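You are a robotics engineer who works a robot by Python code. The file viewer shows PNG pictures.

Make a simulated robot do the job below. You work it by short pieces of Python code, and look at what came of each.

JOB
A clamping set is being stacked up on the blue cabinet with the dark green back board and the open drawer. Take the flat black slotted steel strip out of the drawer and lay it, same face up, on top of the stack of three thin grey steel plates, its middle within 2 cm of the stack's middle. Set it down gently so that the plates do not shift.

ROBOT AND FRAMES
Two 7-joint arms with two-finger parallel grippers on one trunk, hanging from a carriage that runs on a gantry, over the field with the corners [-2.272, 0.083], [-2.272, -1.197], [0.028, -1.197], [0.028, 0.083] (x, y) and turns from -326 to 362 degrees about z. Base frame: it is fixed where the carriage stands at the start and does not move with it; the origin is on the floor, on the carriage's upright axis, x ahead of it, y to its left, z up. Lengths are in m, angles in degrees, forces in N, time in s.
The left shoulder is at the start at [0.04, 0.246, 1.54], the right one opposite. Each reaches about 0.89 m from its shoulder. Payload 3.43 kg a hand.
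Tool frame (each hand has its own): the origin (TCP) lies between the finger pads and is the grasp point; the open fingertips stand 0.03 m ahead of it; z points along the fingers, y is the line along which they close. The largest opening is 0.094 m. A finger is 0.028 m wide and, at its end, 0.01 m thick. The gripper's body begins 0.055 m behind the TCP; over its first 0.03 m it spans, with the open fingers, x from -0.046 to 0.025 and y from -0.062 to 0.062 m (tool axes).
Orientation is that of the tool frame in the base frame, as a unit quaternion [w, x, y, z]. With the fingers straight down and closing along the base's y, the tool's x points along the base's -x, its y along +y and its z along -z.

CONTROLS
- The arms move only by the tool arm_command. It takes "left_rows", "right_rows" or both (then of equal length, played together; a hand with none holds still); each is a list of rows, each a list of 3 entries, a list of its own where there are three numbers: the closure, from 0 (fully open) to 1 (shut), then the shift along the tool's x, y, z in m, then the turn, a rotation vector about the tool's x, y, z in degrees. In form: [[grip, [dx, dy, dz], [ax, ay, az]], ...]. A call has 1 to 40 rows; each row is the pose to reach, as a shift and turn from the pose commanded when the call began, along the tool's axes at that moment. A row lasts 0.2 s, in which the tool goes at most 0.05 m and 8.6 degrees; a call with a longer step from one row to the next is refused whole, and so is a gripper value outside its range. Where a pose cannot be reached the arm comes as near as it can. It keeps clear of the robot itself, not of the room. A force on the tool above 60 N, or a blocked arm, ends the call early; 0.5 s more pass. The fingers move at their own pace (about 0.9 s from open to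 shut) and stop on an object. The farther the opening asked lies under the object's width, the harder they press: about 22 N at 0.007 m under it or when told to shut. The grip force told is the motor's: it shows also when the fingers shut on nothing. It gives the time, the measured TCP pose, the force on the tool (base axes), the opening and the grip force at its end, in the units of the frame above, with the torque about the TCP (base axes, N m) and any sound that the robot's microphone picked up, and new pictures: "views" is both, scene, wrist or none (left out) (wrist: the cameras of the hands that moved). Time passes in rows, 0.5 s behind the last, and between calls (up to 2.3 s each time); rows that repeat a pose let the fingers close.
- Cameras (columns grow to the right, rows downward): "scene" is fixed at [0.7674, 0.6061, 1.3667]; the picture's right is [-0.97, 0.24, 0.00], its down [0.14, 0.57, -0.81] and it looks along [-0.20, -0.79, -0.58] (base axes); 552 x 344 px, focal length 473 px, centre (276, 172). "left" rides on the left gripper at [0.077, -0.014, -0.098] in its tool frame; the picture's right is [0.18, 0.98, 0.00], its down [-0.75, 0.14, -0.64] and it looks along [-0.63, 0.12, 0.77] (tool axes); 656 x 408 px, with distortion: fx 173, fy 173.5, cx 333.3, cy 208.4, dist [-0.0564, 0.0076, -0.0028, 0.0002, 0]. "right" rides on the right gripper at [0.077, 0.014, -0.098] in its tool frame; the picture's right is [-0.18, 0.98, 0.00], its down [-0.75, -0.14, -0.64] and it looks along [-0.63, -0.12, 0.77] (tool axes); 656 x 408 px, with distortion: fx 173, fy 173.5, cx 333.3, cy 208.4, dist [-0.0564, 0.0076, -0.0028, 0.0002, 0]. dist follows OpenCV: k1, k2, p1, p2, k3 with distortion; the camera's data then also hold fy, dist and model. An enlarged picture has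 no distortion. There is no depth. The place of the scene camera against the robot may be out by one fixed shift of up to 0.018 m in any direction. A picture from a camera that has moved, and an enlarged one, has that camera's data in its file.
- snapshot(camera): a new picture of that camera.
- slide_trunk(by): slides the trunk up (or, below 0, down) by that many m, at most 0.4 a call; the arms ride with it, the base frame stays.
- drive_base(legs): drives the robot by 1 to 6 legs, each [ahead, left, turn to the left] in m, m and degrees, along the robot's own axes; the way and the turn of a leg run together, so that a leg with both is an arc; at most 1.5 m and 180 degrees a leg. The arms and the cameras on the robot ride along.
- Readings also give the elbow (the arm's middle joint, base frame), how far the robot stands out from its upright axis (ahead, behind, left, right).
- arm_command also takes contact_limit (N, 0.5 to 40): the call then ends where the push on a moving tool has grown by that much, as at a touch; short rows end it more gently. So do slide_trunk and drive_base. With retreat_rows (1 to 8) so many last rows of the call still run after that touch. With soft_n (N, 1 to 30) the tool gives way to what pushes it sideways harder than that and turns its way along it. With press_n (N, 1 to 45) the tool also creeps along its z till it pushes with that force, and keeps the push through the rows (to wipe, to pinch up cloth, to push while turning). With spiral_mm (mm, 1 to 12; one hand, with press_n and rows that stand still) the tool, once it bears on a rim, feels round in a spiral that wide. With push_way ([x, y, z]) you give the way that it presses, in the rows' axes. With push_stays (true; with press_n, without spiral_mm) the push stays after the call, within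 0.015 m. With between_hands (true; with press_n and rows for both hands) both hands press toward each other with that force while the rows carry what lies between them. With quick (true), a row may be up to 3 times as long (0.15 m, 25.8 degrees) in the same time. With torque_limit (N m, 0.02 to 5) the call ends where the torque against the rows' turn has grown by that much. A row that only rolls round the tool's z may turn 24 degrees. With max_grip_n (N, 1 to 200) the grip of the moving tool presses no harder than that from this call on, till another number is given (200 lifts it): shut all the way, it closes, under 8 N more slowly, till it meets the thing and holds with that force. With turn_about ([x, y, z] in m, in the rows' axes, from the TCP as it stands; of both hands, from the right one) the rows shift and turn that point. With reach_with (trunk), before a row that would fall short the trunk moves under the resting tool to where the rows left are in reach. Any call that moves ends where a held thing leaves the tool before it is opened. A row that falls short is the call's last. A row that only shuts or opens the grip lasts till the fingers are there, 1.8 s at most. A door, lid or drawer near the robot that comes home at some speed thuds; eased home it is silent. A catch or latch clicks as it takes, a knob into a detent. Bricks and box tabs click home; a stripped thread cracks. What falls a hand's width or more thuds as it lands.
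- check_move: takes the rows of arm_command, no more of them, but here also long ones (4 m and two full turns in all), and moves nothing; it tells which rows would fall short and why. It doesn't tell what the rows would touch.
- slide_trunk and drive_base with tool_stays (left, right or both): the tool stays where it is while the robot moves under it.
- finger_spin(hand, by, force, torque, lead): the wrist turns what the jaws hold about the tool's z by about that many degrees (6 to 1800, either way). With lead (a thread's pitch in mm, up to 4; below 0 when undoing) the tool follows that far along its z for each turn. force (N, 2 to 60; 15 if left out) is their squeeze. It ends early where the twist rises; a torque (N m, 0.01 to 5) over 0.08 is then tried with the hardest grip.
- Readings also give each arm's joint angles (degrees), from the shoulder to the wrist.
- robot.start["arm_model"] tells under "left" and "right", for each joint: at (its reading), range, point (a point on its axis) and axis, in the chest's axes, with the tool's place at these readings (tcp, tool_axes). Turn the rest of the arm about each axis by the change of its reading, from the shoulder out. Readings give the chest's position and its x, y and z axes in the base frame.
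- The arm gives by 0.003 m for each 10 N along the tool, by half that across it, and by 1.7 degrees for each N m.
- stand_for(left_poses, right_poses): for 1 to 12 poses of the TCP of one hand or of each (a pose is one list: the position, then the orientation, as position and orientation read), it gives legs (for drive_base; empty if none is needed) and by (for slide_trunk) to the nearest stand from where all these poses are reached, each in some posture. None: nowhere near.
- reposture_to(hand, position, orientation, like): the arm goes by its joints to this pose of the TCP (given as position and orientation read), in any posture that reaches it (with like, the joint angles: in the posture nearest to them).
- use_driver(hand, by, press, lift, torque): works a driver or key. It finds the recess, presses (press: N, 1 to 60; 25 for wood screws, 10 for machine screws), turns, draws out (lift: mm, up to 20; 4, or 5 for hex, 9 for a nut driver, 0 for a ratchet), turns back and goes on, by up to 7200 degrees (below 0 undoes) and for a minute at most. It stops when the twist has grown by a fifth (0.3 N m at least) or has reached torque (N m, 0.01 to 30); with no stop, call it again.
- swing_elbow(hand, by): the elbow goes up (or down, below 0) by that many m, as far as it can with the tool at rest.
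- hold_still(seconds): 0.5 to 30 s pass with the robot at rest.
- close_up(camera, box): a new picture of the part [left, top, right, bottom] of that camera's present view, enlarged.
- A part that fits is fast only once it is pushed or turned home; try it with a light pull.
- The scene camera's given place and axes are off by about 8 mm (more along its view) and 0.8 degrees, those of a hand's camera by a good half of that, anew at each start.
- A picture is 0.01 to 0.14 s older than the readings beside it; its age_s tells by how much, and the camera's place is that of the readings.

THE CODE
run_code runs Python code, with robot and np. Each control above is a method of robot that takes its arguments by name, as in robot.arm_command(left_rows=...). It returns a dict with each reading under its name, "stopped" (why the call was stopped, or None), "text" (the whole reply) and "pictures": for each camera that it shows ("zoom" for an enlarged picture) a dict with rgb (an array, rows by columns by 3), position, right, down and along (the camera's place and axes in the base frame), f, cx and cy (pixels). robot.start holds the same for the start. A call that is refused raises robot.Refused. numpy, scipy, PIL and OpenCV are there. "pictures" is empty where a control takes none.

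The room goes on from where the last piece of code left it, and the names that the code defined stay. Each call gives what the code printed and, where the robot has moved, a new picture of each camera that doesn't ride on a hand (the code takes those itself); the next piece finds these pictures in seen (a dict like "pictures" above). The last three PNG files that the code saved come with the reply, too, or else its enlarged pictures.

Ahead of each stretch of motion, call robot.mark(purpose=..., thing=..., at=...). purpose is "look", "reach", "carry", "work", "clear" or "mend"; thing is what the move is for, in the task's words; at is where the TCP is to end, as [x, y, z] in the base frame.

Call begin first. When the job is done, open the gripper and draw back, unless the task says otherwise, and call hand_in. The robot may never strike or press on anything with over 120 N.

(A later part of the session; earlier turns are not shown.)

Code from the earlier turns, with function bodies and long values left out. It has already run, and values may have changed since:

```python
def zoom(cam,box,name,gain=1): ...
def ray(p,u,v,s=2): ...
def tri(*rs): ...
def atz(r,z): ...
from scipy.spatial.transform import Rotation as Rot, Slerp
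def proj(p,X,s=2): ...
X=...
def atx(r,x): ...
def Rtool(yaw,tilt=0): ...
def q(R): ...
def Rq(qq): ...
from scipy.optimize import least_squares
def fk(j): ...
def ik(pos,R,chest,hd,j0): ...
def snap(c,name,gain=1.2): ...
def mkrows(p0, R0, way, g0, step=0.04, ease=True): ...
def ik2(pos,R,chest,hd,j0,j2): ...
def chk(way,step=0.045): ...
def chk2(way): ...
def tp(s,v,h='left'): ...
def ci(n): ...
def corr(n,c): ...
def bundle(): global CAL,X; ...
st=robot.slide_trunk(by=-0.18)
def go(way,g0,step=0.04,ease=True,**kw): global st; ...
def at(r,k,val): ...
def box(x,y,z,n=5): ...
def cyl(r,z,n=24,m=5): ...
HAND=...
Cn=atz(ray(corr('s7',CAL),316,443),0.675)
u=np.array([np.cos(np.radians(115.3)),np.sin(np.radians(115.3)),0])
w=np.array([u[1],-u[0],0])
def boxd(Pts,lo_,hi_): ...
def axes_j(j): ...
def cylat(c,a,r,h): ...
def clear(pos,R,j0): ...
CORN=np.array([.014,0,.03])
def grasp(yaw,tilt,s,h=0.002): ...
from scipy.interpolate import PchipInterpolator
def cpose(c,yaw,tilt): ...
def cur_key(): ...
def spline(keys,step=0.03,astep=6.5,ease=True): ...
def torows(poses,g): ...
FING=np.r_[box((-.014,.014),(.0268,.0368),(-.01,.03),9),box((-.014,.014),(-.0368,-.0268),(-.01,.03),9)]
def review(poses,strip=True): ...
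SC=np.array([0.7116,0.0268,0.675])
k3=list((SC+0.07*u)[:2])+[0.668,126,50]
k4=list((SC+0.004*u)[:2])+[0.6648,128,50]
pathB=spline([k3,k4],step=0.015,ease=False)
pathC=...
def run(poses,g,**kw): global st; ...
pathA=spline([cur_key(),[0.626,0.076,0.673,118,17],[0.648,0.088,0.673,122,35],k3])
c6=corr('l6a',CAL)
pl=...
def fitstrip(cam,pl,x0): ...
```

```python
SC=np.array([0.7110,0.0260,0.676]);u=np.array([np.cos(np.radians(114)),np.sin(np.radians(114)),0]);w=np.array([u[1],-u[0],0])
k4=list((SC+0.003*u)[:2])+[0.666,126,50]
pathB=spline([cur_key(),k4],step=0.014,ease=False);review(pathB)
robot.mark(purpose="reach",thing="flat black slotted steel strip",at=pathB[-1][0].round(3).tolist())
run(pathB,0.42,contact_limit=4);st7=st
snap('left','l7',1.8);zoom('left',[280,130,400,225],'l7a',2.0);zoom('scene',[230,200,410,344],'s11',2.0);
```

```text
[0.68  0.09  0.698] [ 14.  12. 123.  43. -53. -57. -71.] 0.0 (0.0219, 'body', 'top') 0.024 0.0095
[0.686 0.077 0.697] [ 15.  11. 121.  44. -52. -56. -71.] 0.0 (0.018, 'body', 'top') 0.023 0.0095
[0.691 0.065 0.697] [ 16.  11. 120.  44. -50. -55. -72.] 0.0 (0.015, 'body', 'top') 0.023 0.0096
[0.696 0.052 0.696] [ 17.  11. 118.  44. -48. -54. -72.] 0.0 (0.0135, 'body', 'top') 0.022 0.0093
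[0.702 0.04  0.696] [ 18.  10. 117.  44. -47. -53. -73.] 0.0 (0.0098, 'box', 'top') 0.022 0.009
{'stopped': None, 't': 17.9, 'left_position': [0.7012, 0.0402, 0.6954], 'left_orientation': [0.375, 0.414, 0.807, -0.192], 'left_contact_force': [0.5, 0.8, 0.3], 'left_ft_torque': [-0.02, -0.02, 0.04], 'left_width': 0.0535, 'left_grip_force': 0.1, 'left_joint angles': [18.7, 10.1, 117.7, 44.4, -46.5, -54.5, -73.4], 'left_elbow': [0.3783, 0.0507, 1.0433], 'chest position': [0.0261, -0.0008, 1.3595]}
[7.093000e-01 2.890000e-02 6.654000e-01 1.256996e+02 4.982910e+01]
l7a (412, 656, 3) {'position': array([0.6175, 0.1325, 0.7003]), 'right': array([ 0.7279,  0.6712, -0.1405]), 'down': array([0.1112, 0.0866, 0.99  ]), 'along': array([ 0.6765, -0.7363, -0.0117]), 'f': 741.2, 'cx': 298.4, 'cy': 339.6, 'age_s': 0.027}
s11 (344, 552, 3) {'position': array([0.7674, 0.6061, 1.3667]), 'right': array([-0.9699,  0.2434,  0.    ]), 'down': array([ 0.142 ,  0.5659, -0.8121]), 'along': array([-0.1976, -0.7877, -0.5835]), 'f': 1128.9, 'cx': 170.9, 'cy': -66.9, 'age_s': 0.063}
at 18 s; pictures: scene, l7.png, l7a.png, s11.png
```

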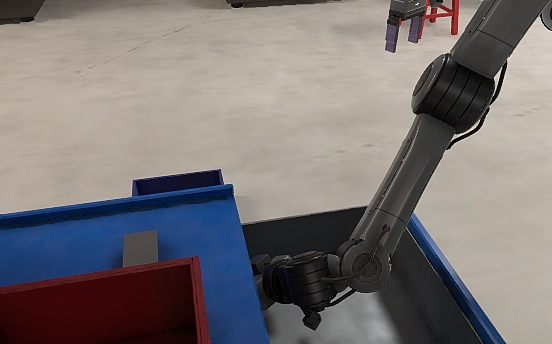

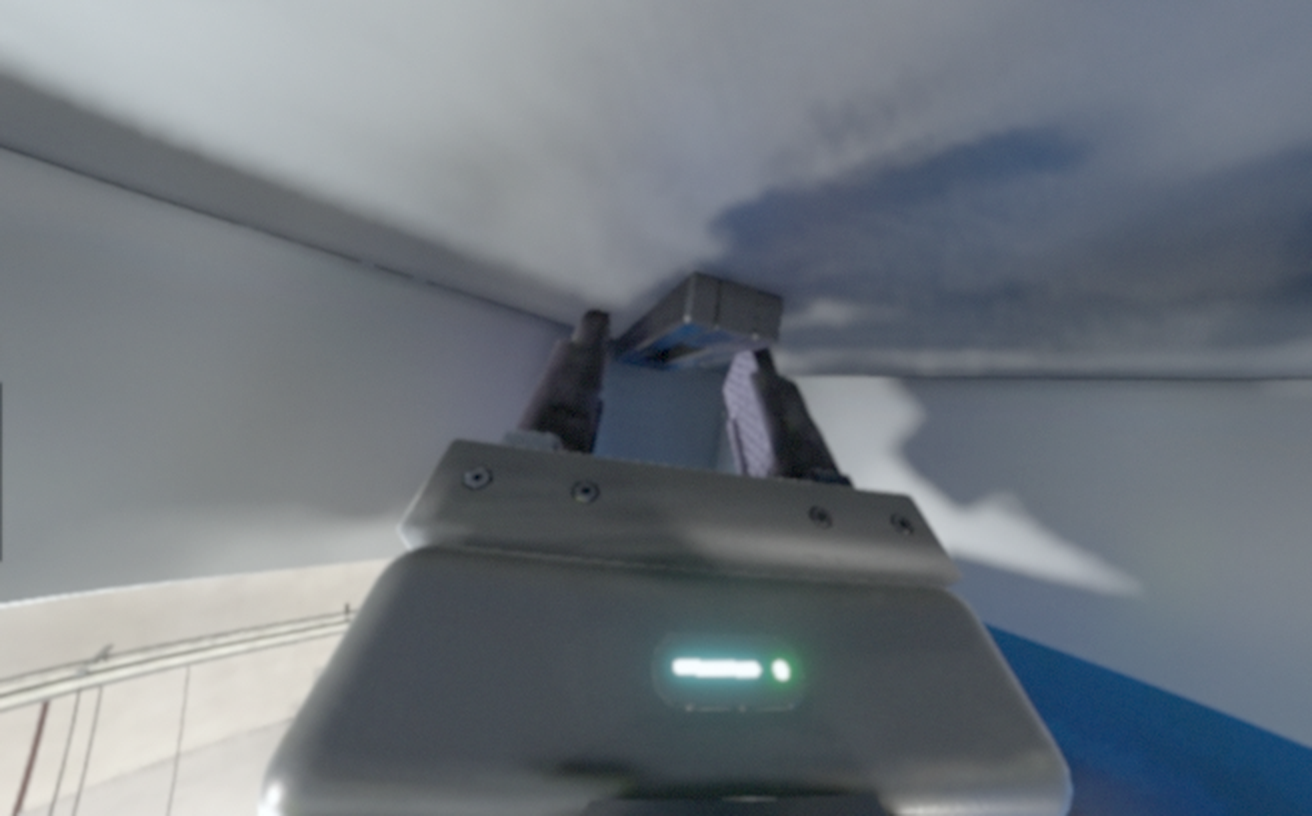

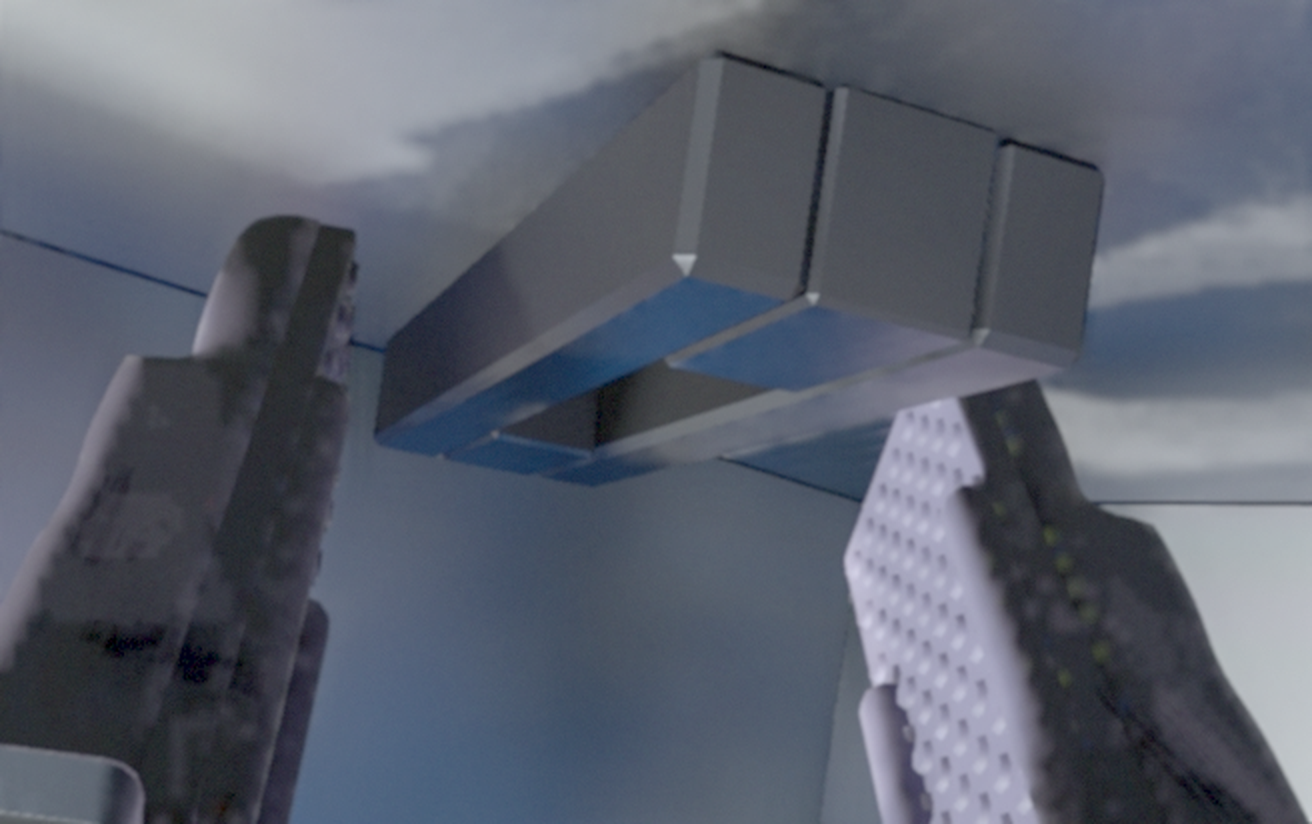

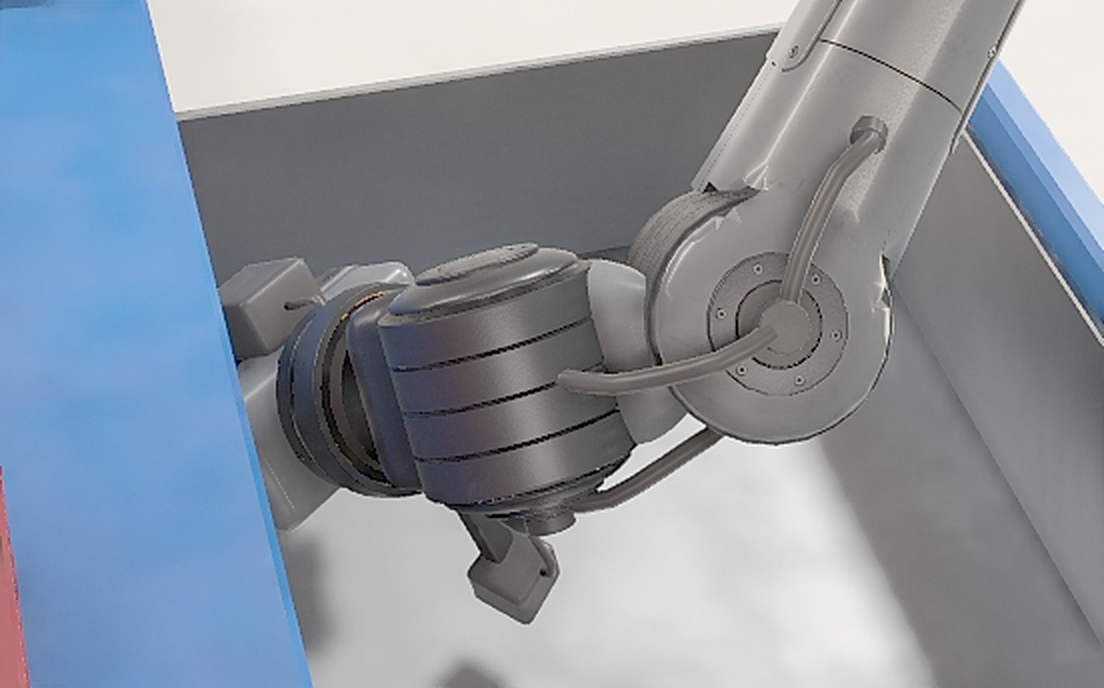

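```python
c7=corr('l7a',CAL)
pl=[((.0495,-.0145,0),(683,270)),((.0495,.0145,0),(1078,364)),((.0495,-.0145,-.013),(711,49)),((.0495,.0145,-.013),(1105,167)),((-.0495,.0145,0),(597,488)),((-.0495,-.0145,0),(373,443))]
fs=fitstrip(c7,pl,np.r_[SC,2.0]);print(fs)
print(tri(ray(c7,1078,364),ray(c6,688,437),ray(corr('l5b',CAL),936,322)),tri(ray(c7,1105,167),ray(c6,705,317),ray(corr('l5b',CAL),878,226)))
if np.linalg.norm(fs[0]-SC)<0.005:
    robot.mark(purpose="reach",thing="flat black slotted steel strip",at=st['left_position'])
    st=robot.arm_command(left_rows=[[1,[0,0,0],[0,0,0]]]);print(st['text']);st8=st
    zoom('left',[280,130,400,225],'l8a',2.0)
```

```text
(array([0.7121, 0.0253, 0.678 ]), np.float64(113.72344566581901), np.float64(0.00226542455646514))
(array([0.7006, 0.0786, 0.6783]), [0.0012, 0.0007, 0.0007]) (array([0.7005, 0.0788, 0.6656]), [0.0012, 0.0008, 0.0006])
t: 19.0
left_position: [0.7014, 0.0399, 0.6956]
left_orientation: [0.376, 0.414, 0.807, -0.192]
left_contact_force: [0.5, -1.5, 1.2]
left_mean force: [-0.07, -0.13, 0.31]
left_ft_torque: [-0.11, -0.11, 0.0]
left_width: 0.0294
left_grip_force: 22.0
left_joint angles: [18.7, 10.0, 117.6, 44.5, -46.6, -54.4, -73.4]
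left_elbow: [0.3809, 0.0501, 1.0442]
right_position: [0.162, -0.534, 0.9117]
right_orientation: [0.0, 0.502, 0.865, 0.0]
right_contact_force: [-0.9, -0.3, 0.1]
right_mean force: [0.09, 0.19, 0.3]
right_ft_torque: [0.02, -0.03, -0.02]
right_width: 0.0943
right_grip_force: 0.0
right_joint angles: [19.1, -3.5, -11.6, 83.7, 2.4, -103.1, 9.7]
right_elbow: [-0.0742, -0.2673, 1.0515]
left joints allow a turn about the tool's z of: [300.0, -330.0]
trunk travel left (down, up): [-0.513, 0.268]
robot x, y, heading: [0.0268, -0.0009, -60.5]
stands out: [0.577, 0.094, 0.651, 0.307]
chest position: [0.0262, -0.001, 1.3595]
chest axes: [[0.4976, -0.8674, 0.0], [0.8674, 0.4976, 0.0], [0.0, 0.0, 1.0]]
l8a (412, 656, 3) {'position': array([0.6176, 0.1322, 0.7005]), 'right': array([ 0.7282,  0.6712, -0.1387]), 'down': array([0.1096, 0.0857, 0.9903]), 'along': array([ 0.6765, -0.7364, -0.0112]), 'f': 741.2, 'cx': 298.4, 'cy': 339.6, 'age_s': 0.042}
at 19 s; pictures: scene, l8a.png
```

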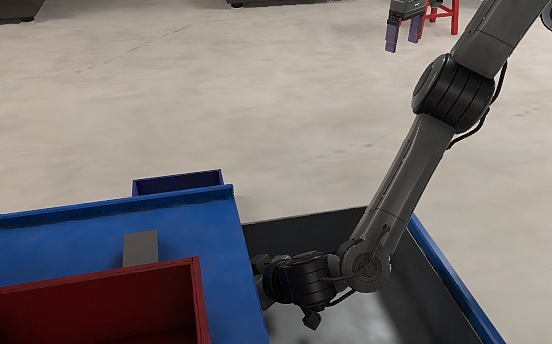

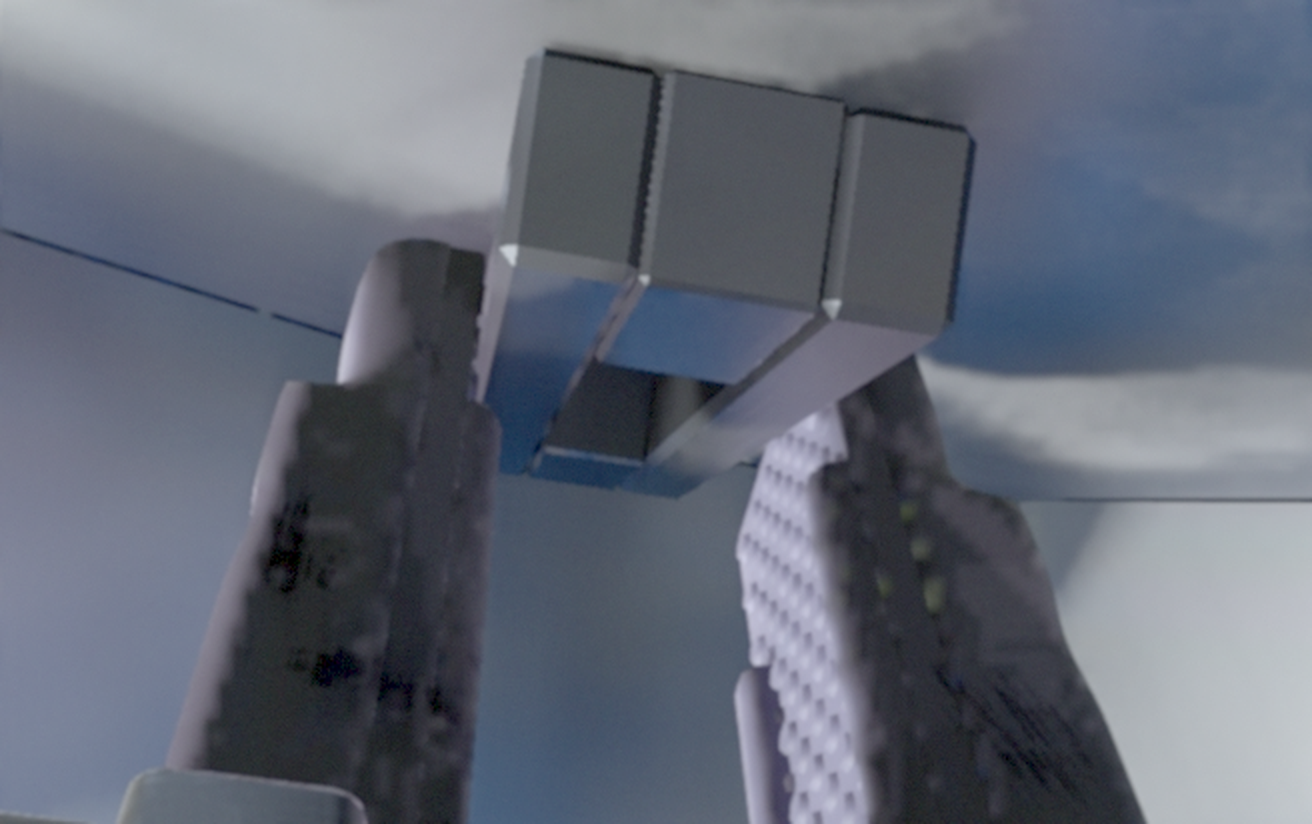

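```python
c8=corr('l8a',CAL)
pl8=[((.0495,-.0145,0),(503,257)),((.0495,.0145,0),(950,332)),((.0495,-.0145,-.013),(533,46)),((.0495,.0145,-.013),(977,127)),((-.0495,.0145,0),(683,498))]
fs=fitstrip(c8,pl8,np.r_[SC,2.2]);print(fs,cur_key())
k0=cur_key();Rg=Rq(st['left_orientation']);pg=np.array(st['left_position'])
Rs=Rot.from_euler('z',k0[3],degrees=True)
off=Rs.inv().apply(fs[0]-np.array(k0[:3]));print('strip top centre from corner (along, across, up)',off)
HAND['strip']=Rg.inv().apply(Rs.apply(box((-.05,.05),(-.015,.015),(-.013,0)))+fs[0]-pg)
keysC=[k0,[0.688,0.048,0.672,126,50],[0.648,0.066,0.69,128,50],[0.632,0.07,0.76,134,50],[0.632,0.07,0.83,148,50],[0.68,0.072,0.875,165,50],[0.77,0.073,0.885,177,50],[0.857,0.073,0.872,180,50]]
pathC=spline(keysC,step=0.028);review(pathC,False)
print(len(pathC),robot.check_move(left_rows=torows(pathC+[cpose([.857,.073,.845],180,50)],1))['text'])
```

```text
(array([0.7139, 0.0237, 0.6782]), np.float64(126.31842546141914), np.float64(0.0019325690987587185)) [np.float64(0.7095746314511657), np.float64(0.028606882409067974), np.float64(0.6655726641921899), np.float64(125.72171153148797), np.float64(49.92158003395281)]
strip top centre from corner (along, across, up) [-0.00650907 -0.00064673  0.01262734]
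[0.695 0.047 0.697] [ 18.  10. 119.  45. -48. -55. -73.] 0.0 (0.0114, 'strip', 'wall') 0.023 
[0.68  0.059 0.702] [ 18.   8. 121.  49. -52. -57. -71.] 0.0 (0.0201, 'body', 'top') 0.028 
[0.653 0.072 0.711] [ 19.   5. 126.  56. -60. -60. -66.] 0.0 (0.0371, 'strip', 'wall') 0.037 
[0.637 0.078 0.725] [ 21.   3. 129.  62. -66. -63. -62.] 0.0 (0.0263, 'j5', 'front') 0.051 
[0.628 0.08  0.75 ] [ 24.   2. 133.  70. -73. -66. -55.] 0.0 (0.0233, 'j5', 'front') 0.076 
[0.623 0.08  0.78 ] [ 27.   1. 136.  77. -83. -68. -45.] 0.0 (0.0325, 'j5', 'front') 0.106 
[0.622 0.08  0.808] [ 22.  -6. 125.  86. -84. -58. -29.] 0.0 (0.0157, 'strip', 'top') 0.134 
[0.621 0.079 0.837] [ 25.  -9. 125.  96. -84. -57. -23.] 0.0 (0.0127, 'strip', 'top') 0.163 
[0.62  0.077 0.862] [ 30. -12. 127. 103. -81. -57. -21.] 0.0 (0.017, 'strip', 'top') 0.188 
[0.631 0.076 0.883] [ 34. -15. 127. 109. -73. -58. -23.] 0.0 (0.0344, 'strip', 'top') 0.209 
[0.653 0.076 0.9  ] [ 38. -17. 123. 113. -57. -58. -30.] 0.0 (0.0512, 'strip', 'top') 0.226 
[0.676 0.075 0.907] [ 39. -19. 117. 113. -41. -56. -37.] 0.0 (0.0587, 'strip', 'top') 0.233 
[0.702 0.075 0.911] [ 40. -19. 111. 111. -26. -54. -44.] 0.0 (0.0629, 'strip', 'top') 0.237 
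[0.731 0.074 0.914] [ 40. -17. 105. 108. -13. -52. -49.] 0.0 (0.0657, 'strip', 'top') 0.24 
[0.759 0.074 0.915] [ 40. -14. 101. 104.  -5. -50. -52.] 0.0 (0.0665, 'strip', 'top') 0.241 
[0.786 0.073 0.913] [ 40. -11.  98.  99.  -0. -47. -53.] 0.0 (0.0648, 'strip', 'top') 0.239 
[0.813 0.073 0.909] [ 40.  -7.  96.  94.   3. -45. -54.] 0.0 (0.0607, 'strip', 'top') 0.235 
[0.834 0.073 0.905] [ 40.  -4.  95.  89.   4. -43. -55.] 0.0 (0.0561, 'strip', 'top') 0.231 
[0.843 0.073 0.902] [ 40.  -2.  95.  87.   5. -42. -55.] 0.0 (0.0535, 'strip', 'top') 0.228 
19 every row is in reach
at 19 s; pictures: scene
```

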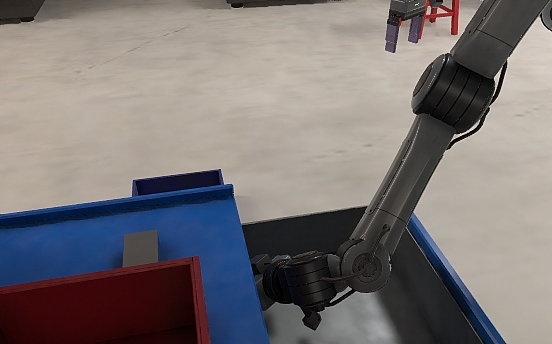

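```python
keysC=[k0,[0.688,0.048,0.672,126,50],[0.652,0.066,0.69,127,50],[0.630,0.07,0.76,133,50],[0.620,0.07,0.835,146,50],[0.67,0.072,0.885,164,50],[0.77,0.073,0.897,177,50],[0.855,0.073,0.878,180,50]]
pathC=spline(keysC,step=0.025);review(pathC,False)
robot.mark(purpose="carry",thing="flat black slotted steel strip",at=cpose([.855,.073,.848],180,50)[0].round(3).tolist())
run(pathC,1);st9=st;print(st['text'])
snap('left','l9',1.4);zoom('left',[280,130,400,225],'l9a',1.8);zoom('scene',[70,130,290,290],'s12',1.6);
```

```text
[0.696 0.046 0.697] [ 18.  10. 119.  45. -48. -55. -73.] 0.0 (0.0105, 'strip', 'wall') 0.023 
[0.683 0.057 0.701] [ 18.   9. 121.  48. -52. -57. -71.] 0.0 (0.0183, 'body', 'top') 0.027 
[0.662 0.07  0.709] [ 18.   6. 124.  53. -58. -60. -68.] 0.0 (0.0311, 'body', 'top') 0.035 
[0.644 0.077 0.72 ] [ 20.   4. 128.  59. -64. -63. -64.] 0.0 (0.0345, 'j5', 'front') 0.046 
[0.634 0.079 0.738] [ 22.   3. 131.  65. -70. -65. -58.] 0.0 (0.0278, 'j5', 'front') 0.064 
[0.627 0.08  0.762] [ 25.   2. 134.  72. -78. -68. -51.] 0.0 (0.0286, 'j5', 'front') 0.088 
[0.621 0.08  0.787] [ 22.  -2. 128.  79. -84. -61. -36.] 0.0 (0.0311, 'strip', 'top') 0.113 
[0.616 0.08  0.811] [ 18.  -7. 120.  88. -84. -54. -25.] 0.0 (0.0215, 'strip', 'top') 0.137 
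[0.612 0.079 0.836] [ 19. -11. 118.  96. -84. -52. -18.] 0.0 (0.0234, 'strip', 'top') 0.162 
[0.609 0.078 0.859] [ 21. -14. 120. 103. -84. -52. -14.] 0.0 (0.0259, 'strip', 'top') 0.185 
[0.613 0.077 0.879] [ 25. -16. 121. 109. -80. -53. -13.] 0.0 (0.0358, 'strip', 'top') 0.206 
[0.63  0.077 0.9  ] [ 30. -18. 120. 113. -70. -55. -16.] 0.0 (0.0514, 'strip', 'top') 0.226 
[0.652 0.076 0.913] [ 33. -20. 116. 116. -55. -56. -23.] 0.0 (0.0651, 'strip', 'top') 0.24 
[0.673 0.075 0.919] [ 34. -21. 111. 115. -40. -56. -30.] 0.0 (0.0703, 'strip', 'top') 0.245 
[0.696 0.075 0.923] [ 34. -21. 106. 114. -27. -55. -36.] 0.0 (0.0742, 'strip', 'top') 0.249 
[0.721 0.074 0.925] [ 34. -19. 101. 111. -15. -53. -41.] 0.0 (0.077, 'strip', 'top') 0.251 
[0.746 0.074 0.927] [ 34. -17.  96. 108.  -7. -52. -45.] 0.0 (0.0784, 'strip', 'top') 0.253 
[0.769 0.074 0.926] [ 35. -14.  94. 104.  -2. -50. -46.] 0.0 (0.078, 'strip', 'top') 0.253 
[0.792 0.073 0.923] [ 35. -10.  92. 100.   2. -48. -48.] 0.0 (0.0745, 'strip', 'top') 0.249 
[0.816 0.073 0.917] [ 35.  -7.  90.  94.   4. -46. -48.] 0.0 (0.0685, 'strip', 'top') 0.243 
[0.833 0.073 0.911] [ 35.  -4.  90.  90.   5. -44. -48.] 0.0 (0.0626, 'strip', 'top') 0.237 
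[0.841 0.073 0.908] [ 35.  -3.  90.  88.   5. -43. -48.] 0.0 (0.0595, 'strip', 'top') 0.234 
{'stopped': None, 't': 24.0, 'left_position': [0.8412, 0.0725, 0.9071], 'left_orientation': [0.421, -0.001, 0.907, -0.002], 'left_contact_force': [-0.1, -0.6, -1.9], 'left_ft_torque': [-0.01, 0.06, -0.01], 'left_width': 0.0294, 'left_grip_force': 22.0, 'left_joint angles': [38.6, -2.5, 92.6, 87.7, 5.9, -43.1, -52.6], 'left_elbow': [0.3791, -0.0883, 1.0942], 'chest position': [0.0259, -0.001, 1.36]}
[8.551000e-01 7.240000e-02 8.770000e-01 1.800074e+02 4.979870e+01]
t: 24.0
left_position: [0.8412, 0.0725, 0.9071]
left_orientation: [0.421, -0.001, 0.907, -0.002]
left_contact_force: [-0.1, -0.6, -1.9]
left_ft_torque: [-0.01, 0.06, -0.01]
left_width: 0.0294
left_grip_force: 22.0
left_joint angles: [38.6, -2.5, 92.6, 87.7, 5.9, -43.1, -52.6]
left_elbow: [0.3791, -0.0883, 1.0942]
right_position: [0.1616, -0.534, 0.9117]
right_orientation: [0.0, 0.502, 0.865, 0.0]
right_contact_force: [-0.4, 0.7, -0.1]
right_ft_torque: [0.0, 0.02, 0.0]
right_width: 0.0943
right_grip_force: 0.0
right_joint angles: [19.1, -3.5, -11.6, 83.6, 2.4, -103.0, 9.7]
right_elbow: [-0.0742, -0.2673, 1.0515]
left joints allow a turn about the tool's z of: [300.0, -310.0]
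trunk travel left (down, up): [-0.513, 0.268]
robot x, y, heading: [0.0268, -0.0009, -60.5]
stands out: [0.577, 0.094, 0.784, 0.307]
chest position: [0.0259, -0.001, 1.36]
chest axes: [[0.4976, -0.8674, -0.0001], [0.8674, 0.4976, -0.0002], [0.0002, 0.0, 1.0]]
l9a (412, 656, 3) {'position': array([0.7171, 0.057 , 0.9112]), 'right': array([-0.1225,  0.9821, -0.143 ]), 'down': array([-0.0041,  0.1436,  0.9896]), 'along': array([ 0.9924,  0.1218, -0.0135]), 'f': 741.2, 'cx': 298.4, 'cy': 339.6, 'age_s': 0.031}
s12 (344, 552, 3) {'position': array([0.7674, 0.6061, 1.3667]), 'right': array([-0.9699,  0.2434,  0.    ]), 'down': array([ 0.142 ,  0.5659, -0.8121]), 'along': array([-0.1976, -0.7877, -0.5835]), 'f': 1016.0, 'cx': 482.4, 'cy': 90.3, 'age_s': 0.067}
at 24 s; pictures: scene, l9.png, l9a.png, s12.png
```

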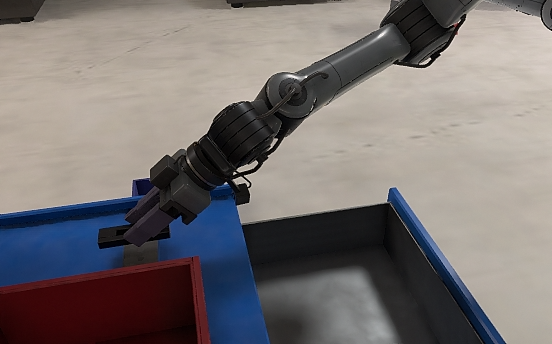

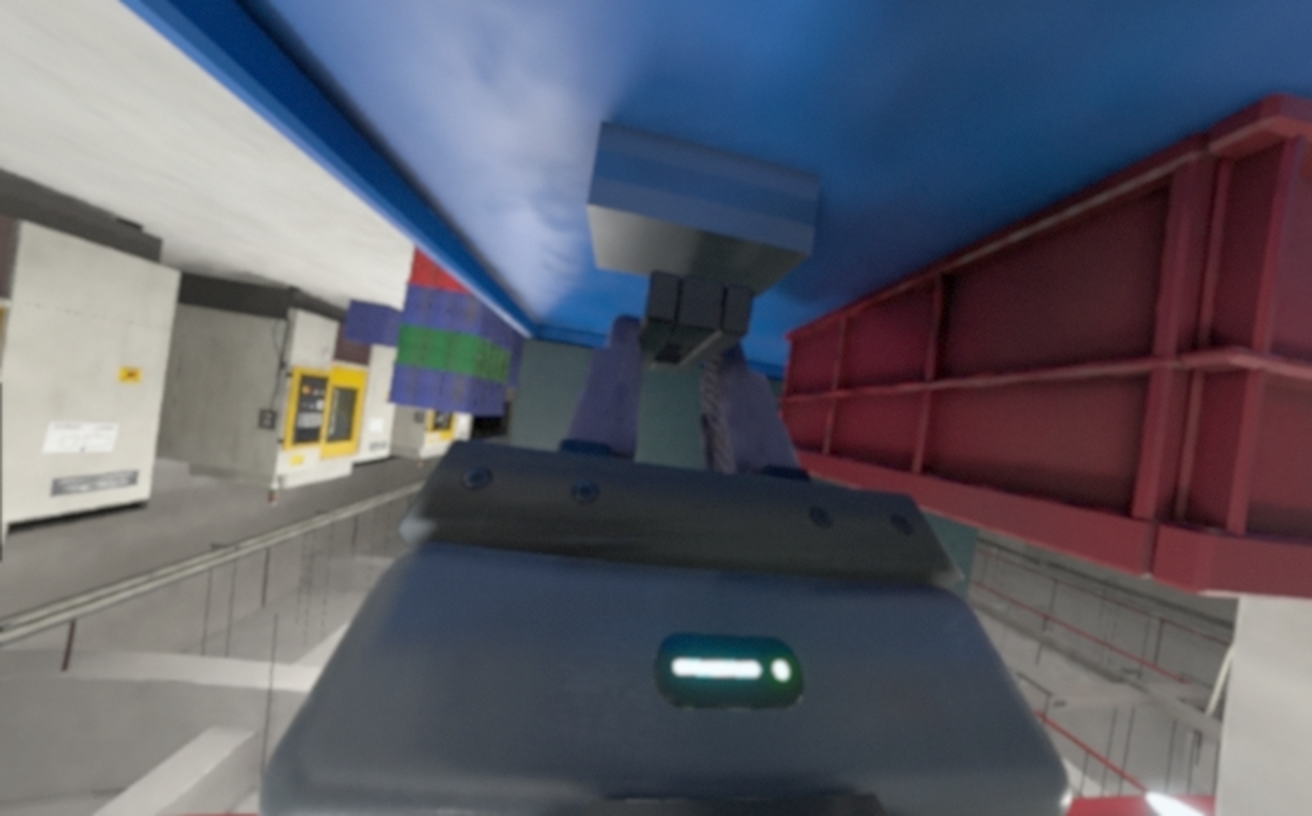

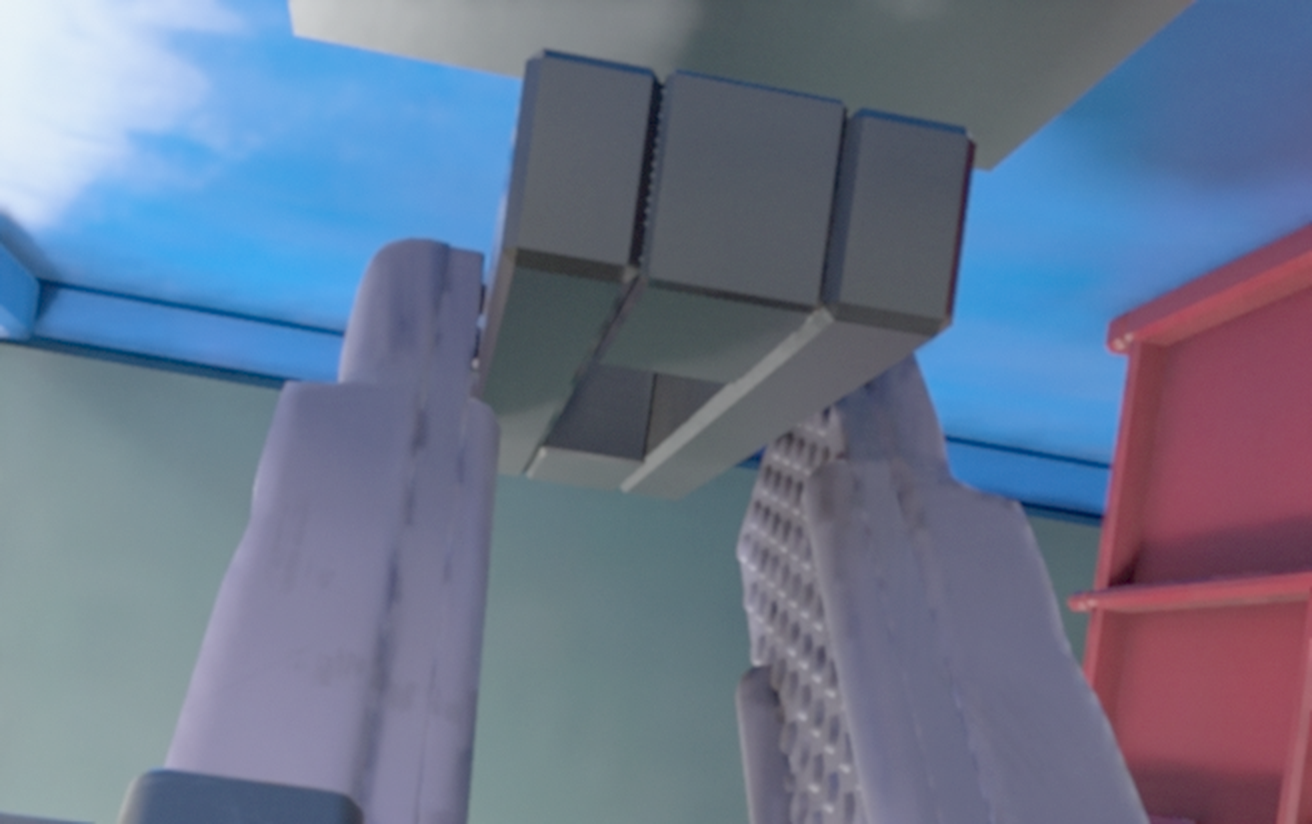

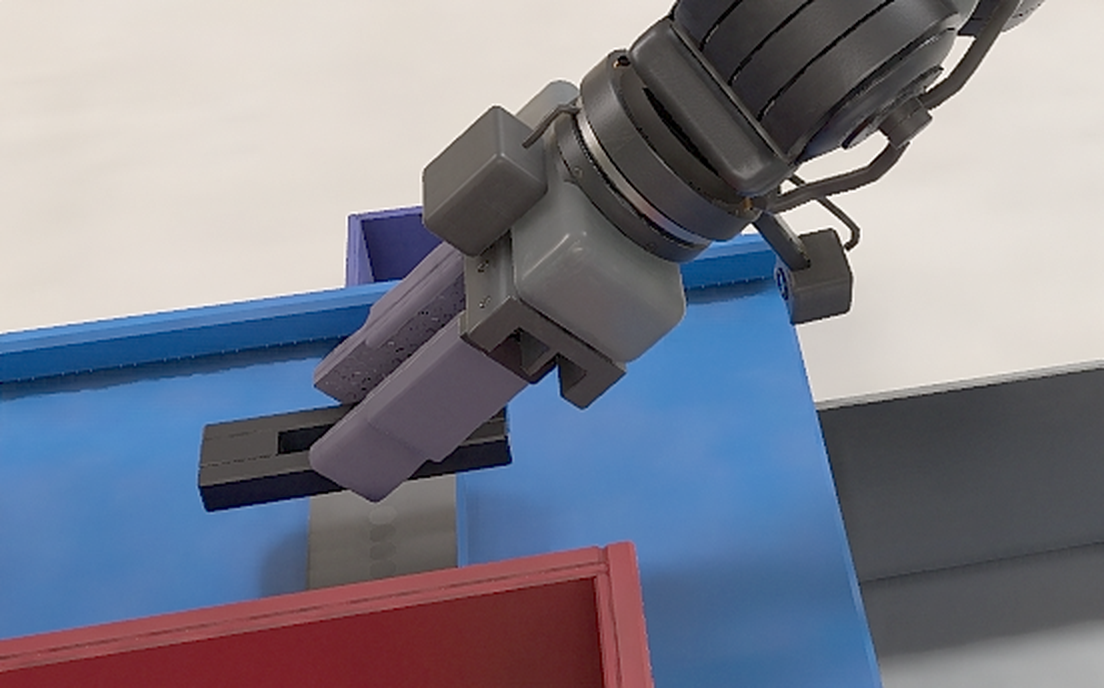

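```python
zoom('left',[270,50,430,160],'l9b',1.4);zoom('scene',[90,215,190,285],'s13',1.5)
for k in('P1','P2','P3','P4','Q1','Q4'): print(k,proj(corr('l9b',CAL),X[k]))
print([atz(ray(corr('l9',CAL),*a),0.8475) for a in[(587,203),(597,267),(755,297),(812,255)]])
cs=corr('s12',CAL)
print([atz(ray(cs,*a),0.889) for a in[(204,424),(198,487),(509,441)]])
print(fitstrip(corr('l9a',CAL),pl8,np.r_[.86,.073,.89,3.14]))
print(tri(ray(cs,509,441),ray(corr('l9a',CAL),950,332)),tri(ray(cs,198,487),ray(corr('l9a',CAL),683,498)))
```

```text
l9b (412, 656, 3) {'position': array([0.7171, 0.057 , 0.9112]), 'right': array([-0.1225,  0.9821, -0.143 ]), 'down': array([-0.0041,  0.1436,  0.9896]), 'along': array([ 0.9924,  0.1218, -0.0135]), 'f': 603.8, 'cx': 265.5, 'cy': 580.3, 'age_s': 0.031}
s13 (344, 552, 3) {'position': array([0.7674, 0.6061, 1.3667]), 'right': array([-0.9699,  0.2434,  0.    ]), 'down': array([ 0.142 ,  0.5659, -0.8121]), 'along': array([-0.1976, -0.7877, -0.5835]), 'f': 2322.3, 'cx': 944.3, 'cy': -211.3, 'age_s': 0.067}
P1 [243.1 393.7]
P2 [285.  624.9]
P3 [853.8 733.2]
P4 [1046.6  565.9]
Q1 [297.   75.9]
Q4 [1087.1  280.1]
[array([0.8359, 0.0329, 0.8475]), array([0.8873, 0.0327, 0.8475]), array([0.8862, 0.1118, 0.8475]), array([0.8375, 0.1146, 0.8475])]
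[array([0.9126, 0.0573, 0.889 ]), array([0.9121, 0.0885, 0.889 ]), array([0.8115, 0.0891, 0.889 ])]
(array([0.8615, 0.0721, 0.8887]), np.float64(180.79279963549806), np.float64(0.002905388980157464))
(array([0.812 , 0.0867, 0.8879]), [0.0009, 0.0009]) (array([0.9123, 0.0875, 0.8881]), [0.0, 0.0])
at 24 s; pictures: l9b.png, s13.png
```

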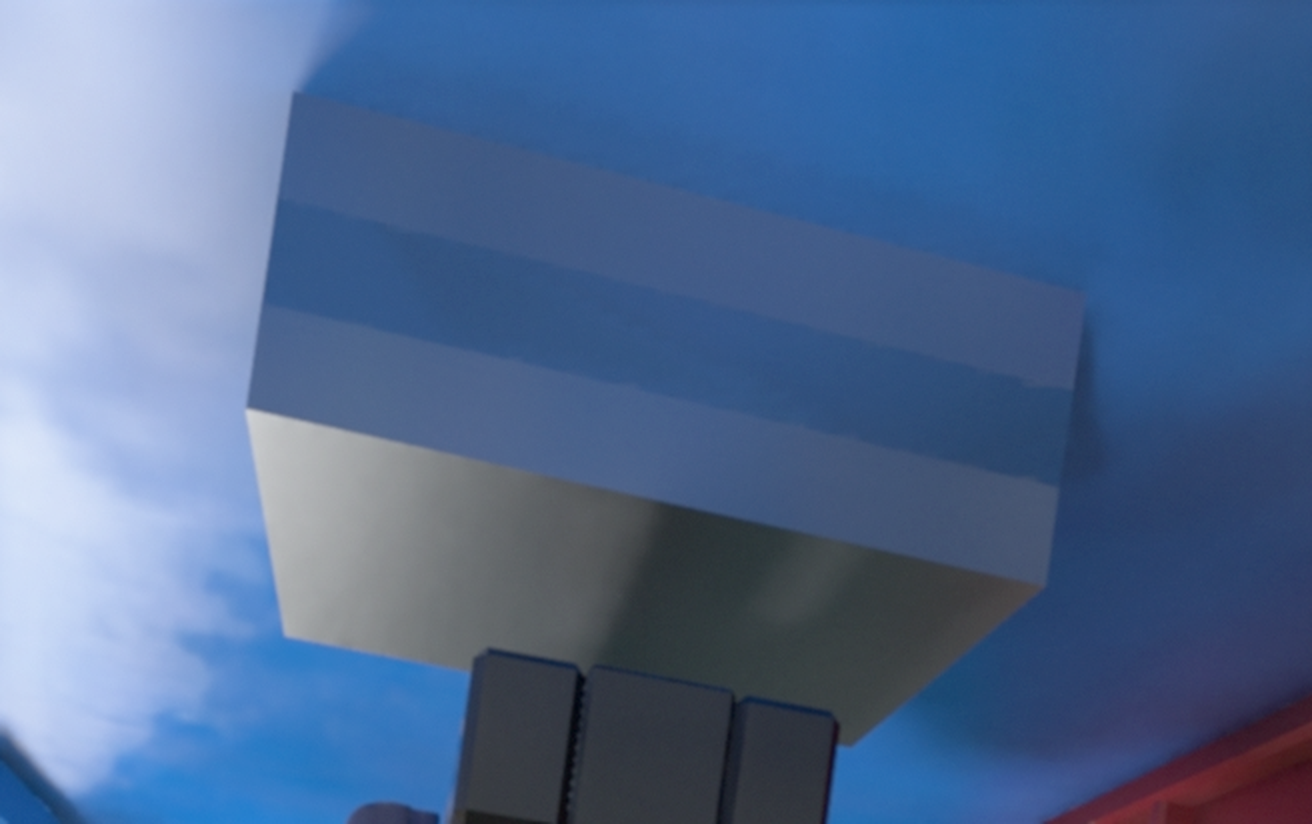

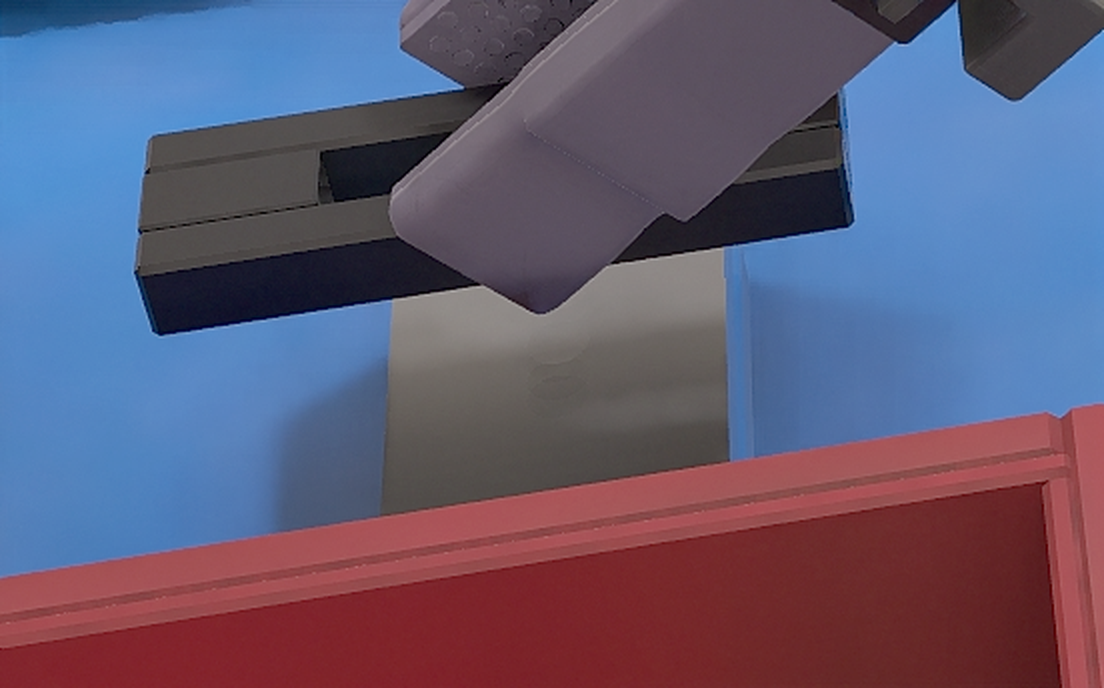

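```python
p=np.array(st['left_position']);R=Rq(st['left_orientation'])
dz=np.cumsum([.004,.005,.005,.004,.003,.002,.001]+[.0008]*8)
poses=[(p+[-0.0015*min(d/0.014,1),0.0005*min(d/0.014,1),-d],R) for d in dz]
robot.mark(purpose="carry",thing="flat black slotted steel strip",at=(p+[-.0015,.0005,-.027]).round(3).tolist())
run(poses,1,contact_limit=2.2);print(st['text'][:400])
zoom('left',[270,100,430,210],'l10',1.6);zoom('scene',[90,215,190,285],'s14',1.5);
```

```text
{'stopped': "stopped in row 13 (left hand): the force on the tool changed by as much as was asked; the commanded pose now lies on the row's line, as far along as the tool got", 't': 27.1, 'left_position': [0.8382, 0.0741, 0.8806], 'left_orientation': [0.421, -0.001, 0.907, -0.002], 'left_contact_force': [-0.1, -0.6, -2.9], 'left_ft_torque': [-0.04, 0.05, -0.01], 'left_width': 0.0294, 'left_grip_force': 22.3, 'left_joint angles': [37.3, -2.1, 94.6, 84.1, 2.5, -40.0, -50.8], 'left_elbow': [0.3788, -0.0802, 1.0885], 'chest position': [0.026, -0.001, 1.36]}
[8.521000e-01 7.400000e-02 8.505000e-01 1.800074e+02 4.979870e+01]
t: 27.1
left_position: [0.8382, 0.0741, 0.8806]
left_orientation: [0.421, -0.001, 0.907, -0.002]
left_contact_force: [-0.1, -0.6, -2.9]
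left_ft_torque: [-0.04, 0.05, -0.01]
left_width: 0.0294
left_grip_force: 22.3
left_joint angles: [37.3, -2.1, 94.6, 84.1, 2.5, -40.0, -50.8]
left_elbow: [0.3788, -0.0802, 1.0885]
right_position: [0.1617, -0.5341, 0.9117]
right_orientation: [0.0, 0.502, 0.865, 0.0]
l10 (412, 656, 3) {'position': array([0.7159, 0.059 , 0.8852]), 'right': array([-0.121 ,  0.9822, -0.1436]), 'down': array([-0.0055,  0.144 ,  0.9895]), 'along': array([ 0.9926,  0.1206, -0.0119]), 'f': 627.9, 'cx': 264.2, 'cy': 404.9, 'age_s': 0.031}
s14 (344, 552, 3) {'position': array([0.7674, 0.6061, 1.3667]), 'right': array([-0.9699,  0.2434,  0.    ]), 'down': array([ 0.142 ,  0.5659, -0.8121]), 'along': array([-0.1976, -0.7877, -0.5835]), 'f': 2322.3, 'cx': 944.3, 'cy': -211.3, 'age_s': 0.067}
at 27 s; pictures: scene, l10.png, s14.png
```

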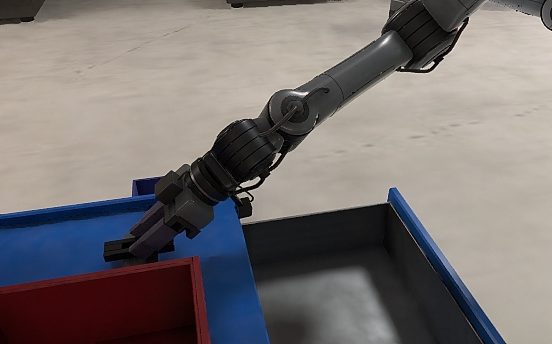

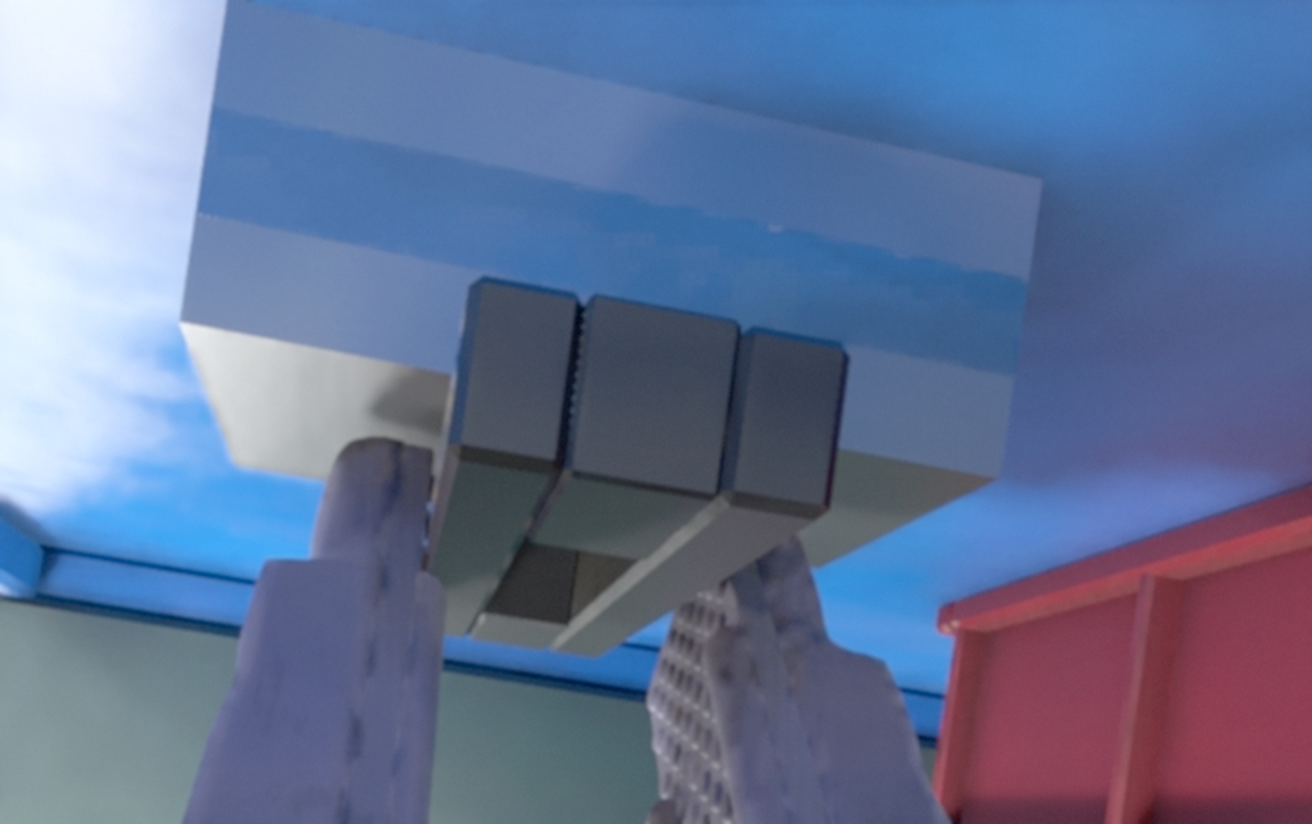

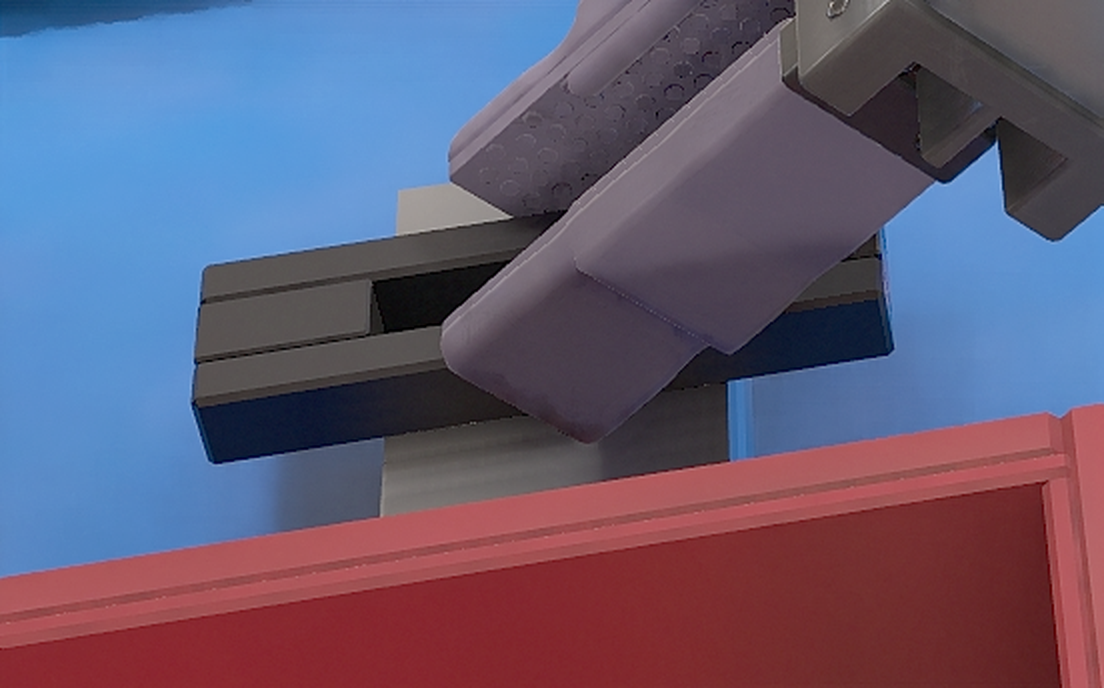

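```python
c10=corr('l10',CAL);c9=corr('l9b',CAL)
def fitbox(views,x0):
    def f(x):
        Rm=Rot.from_euler('z',x[3]);r=[]
        for cam,l,uv in views:
            o,d=ray(cam,*uv);v=x[:3]+Rm.apply(l)-o;r+=list(np.cross(v/np.linalg.norm(v),d))
        return r
    s=least_squares(f,x0);return s.x.round(4),np.abs(s.fun).max()
print('stack',fitbox([(c10,(-.025,-.04,0),(179,321)),(c10,(.025,-.04,0),(232,465)),(c10,(-.025,.04,0),(1000,478)),(c10,(-.025,.04,-.03),(1043,181)),(c10,(-.025,-.04,-.02),(212,106))],[.86,.073,.848,0]))
print('stack before',fitbox([(c9,(-.025,-.04,0),(246,408)),(c9,(.025,-.04,0),(284,637)),(c9,(-.025,.04,0),(1046,586)),(c9,(.025,.04,0),(851,746)),(c9,(-.025,.04,-.03),(1086,293)),(c9,(-.025,-.04,-.03),(293,91))],[.86,.073,.848,0]))
for t in (.013,.014):
    print('strip bottom',t,fitbox([(c10,(-.05,-.015,t),(447,453)),(c10,(-.05,.015,t),(829,515)),(c10,(-.05,-.015,0),(471,274)),(c10,(-.05,.015,0),(850,343)),(c10,(.05,.015,t),(600,657))],[.86,.073,.848,0]))
zoom('scene',[115,245,165,275],'s15',2.0);zoom('left',[300,135,340,170],'l10b',1.6);
```

```text
stack (array([ 0.8614,  0.0735,  0.8489, -0.0087]), np.float64(0.001052893019425516))
stack before (array([ 0.86  ,  0.0731,  0.8488, -0.0023]), np.float64(0.0010813240752488573))
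strip bottom 0.013 (array([0.8628, 0.074 , 0.8492, 0.0078]), np.float64(0.004441257174753133))
strip bottom 0.014 (array([0.8639, 0.0742, 0.8483, 0.0085]), np.float64(0.0034203954369854406))
s15 (344, 552, 3) {'position': array([0.7674, 0.6061, 1.3667]), 'right': array([-0.9699,  0.2434,  0.    ]), 'down': array([ 0.142 ,  0.5659, -0.8121]), 'along': array([-0.1976, -0.7877, -0.5835]), 'f': 5217.1, 'cx': 1777.4, 'cy': -799.5, 'age_s': 0.067}
l10b (412, 656, 3) {'position': array([0.7159, 0.059 , 0.8852]), 'right': array([-0.121 ,  0.9822, -0.1436]), 'down': array([-0.0055,  0.144 ,  0.9895]), 'along': array([ 0.9926,  0.1206, -0.0119]), 'f': 2007.5, 'cx': 484.3, 'cy': 855.8, 'age_s': 0.031}
at 27 s; pictures: s15.png, l10b.png
```

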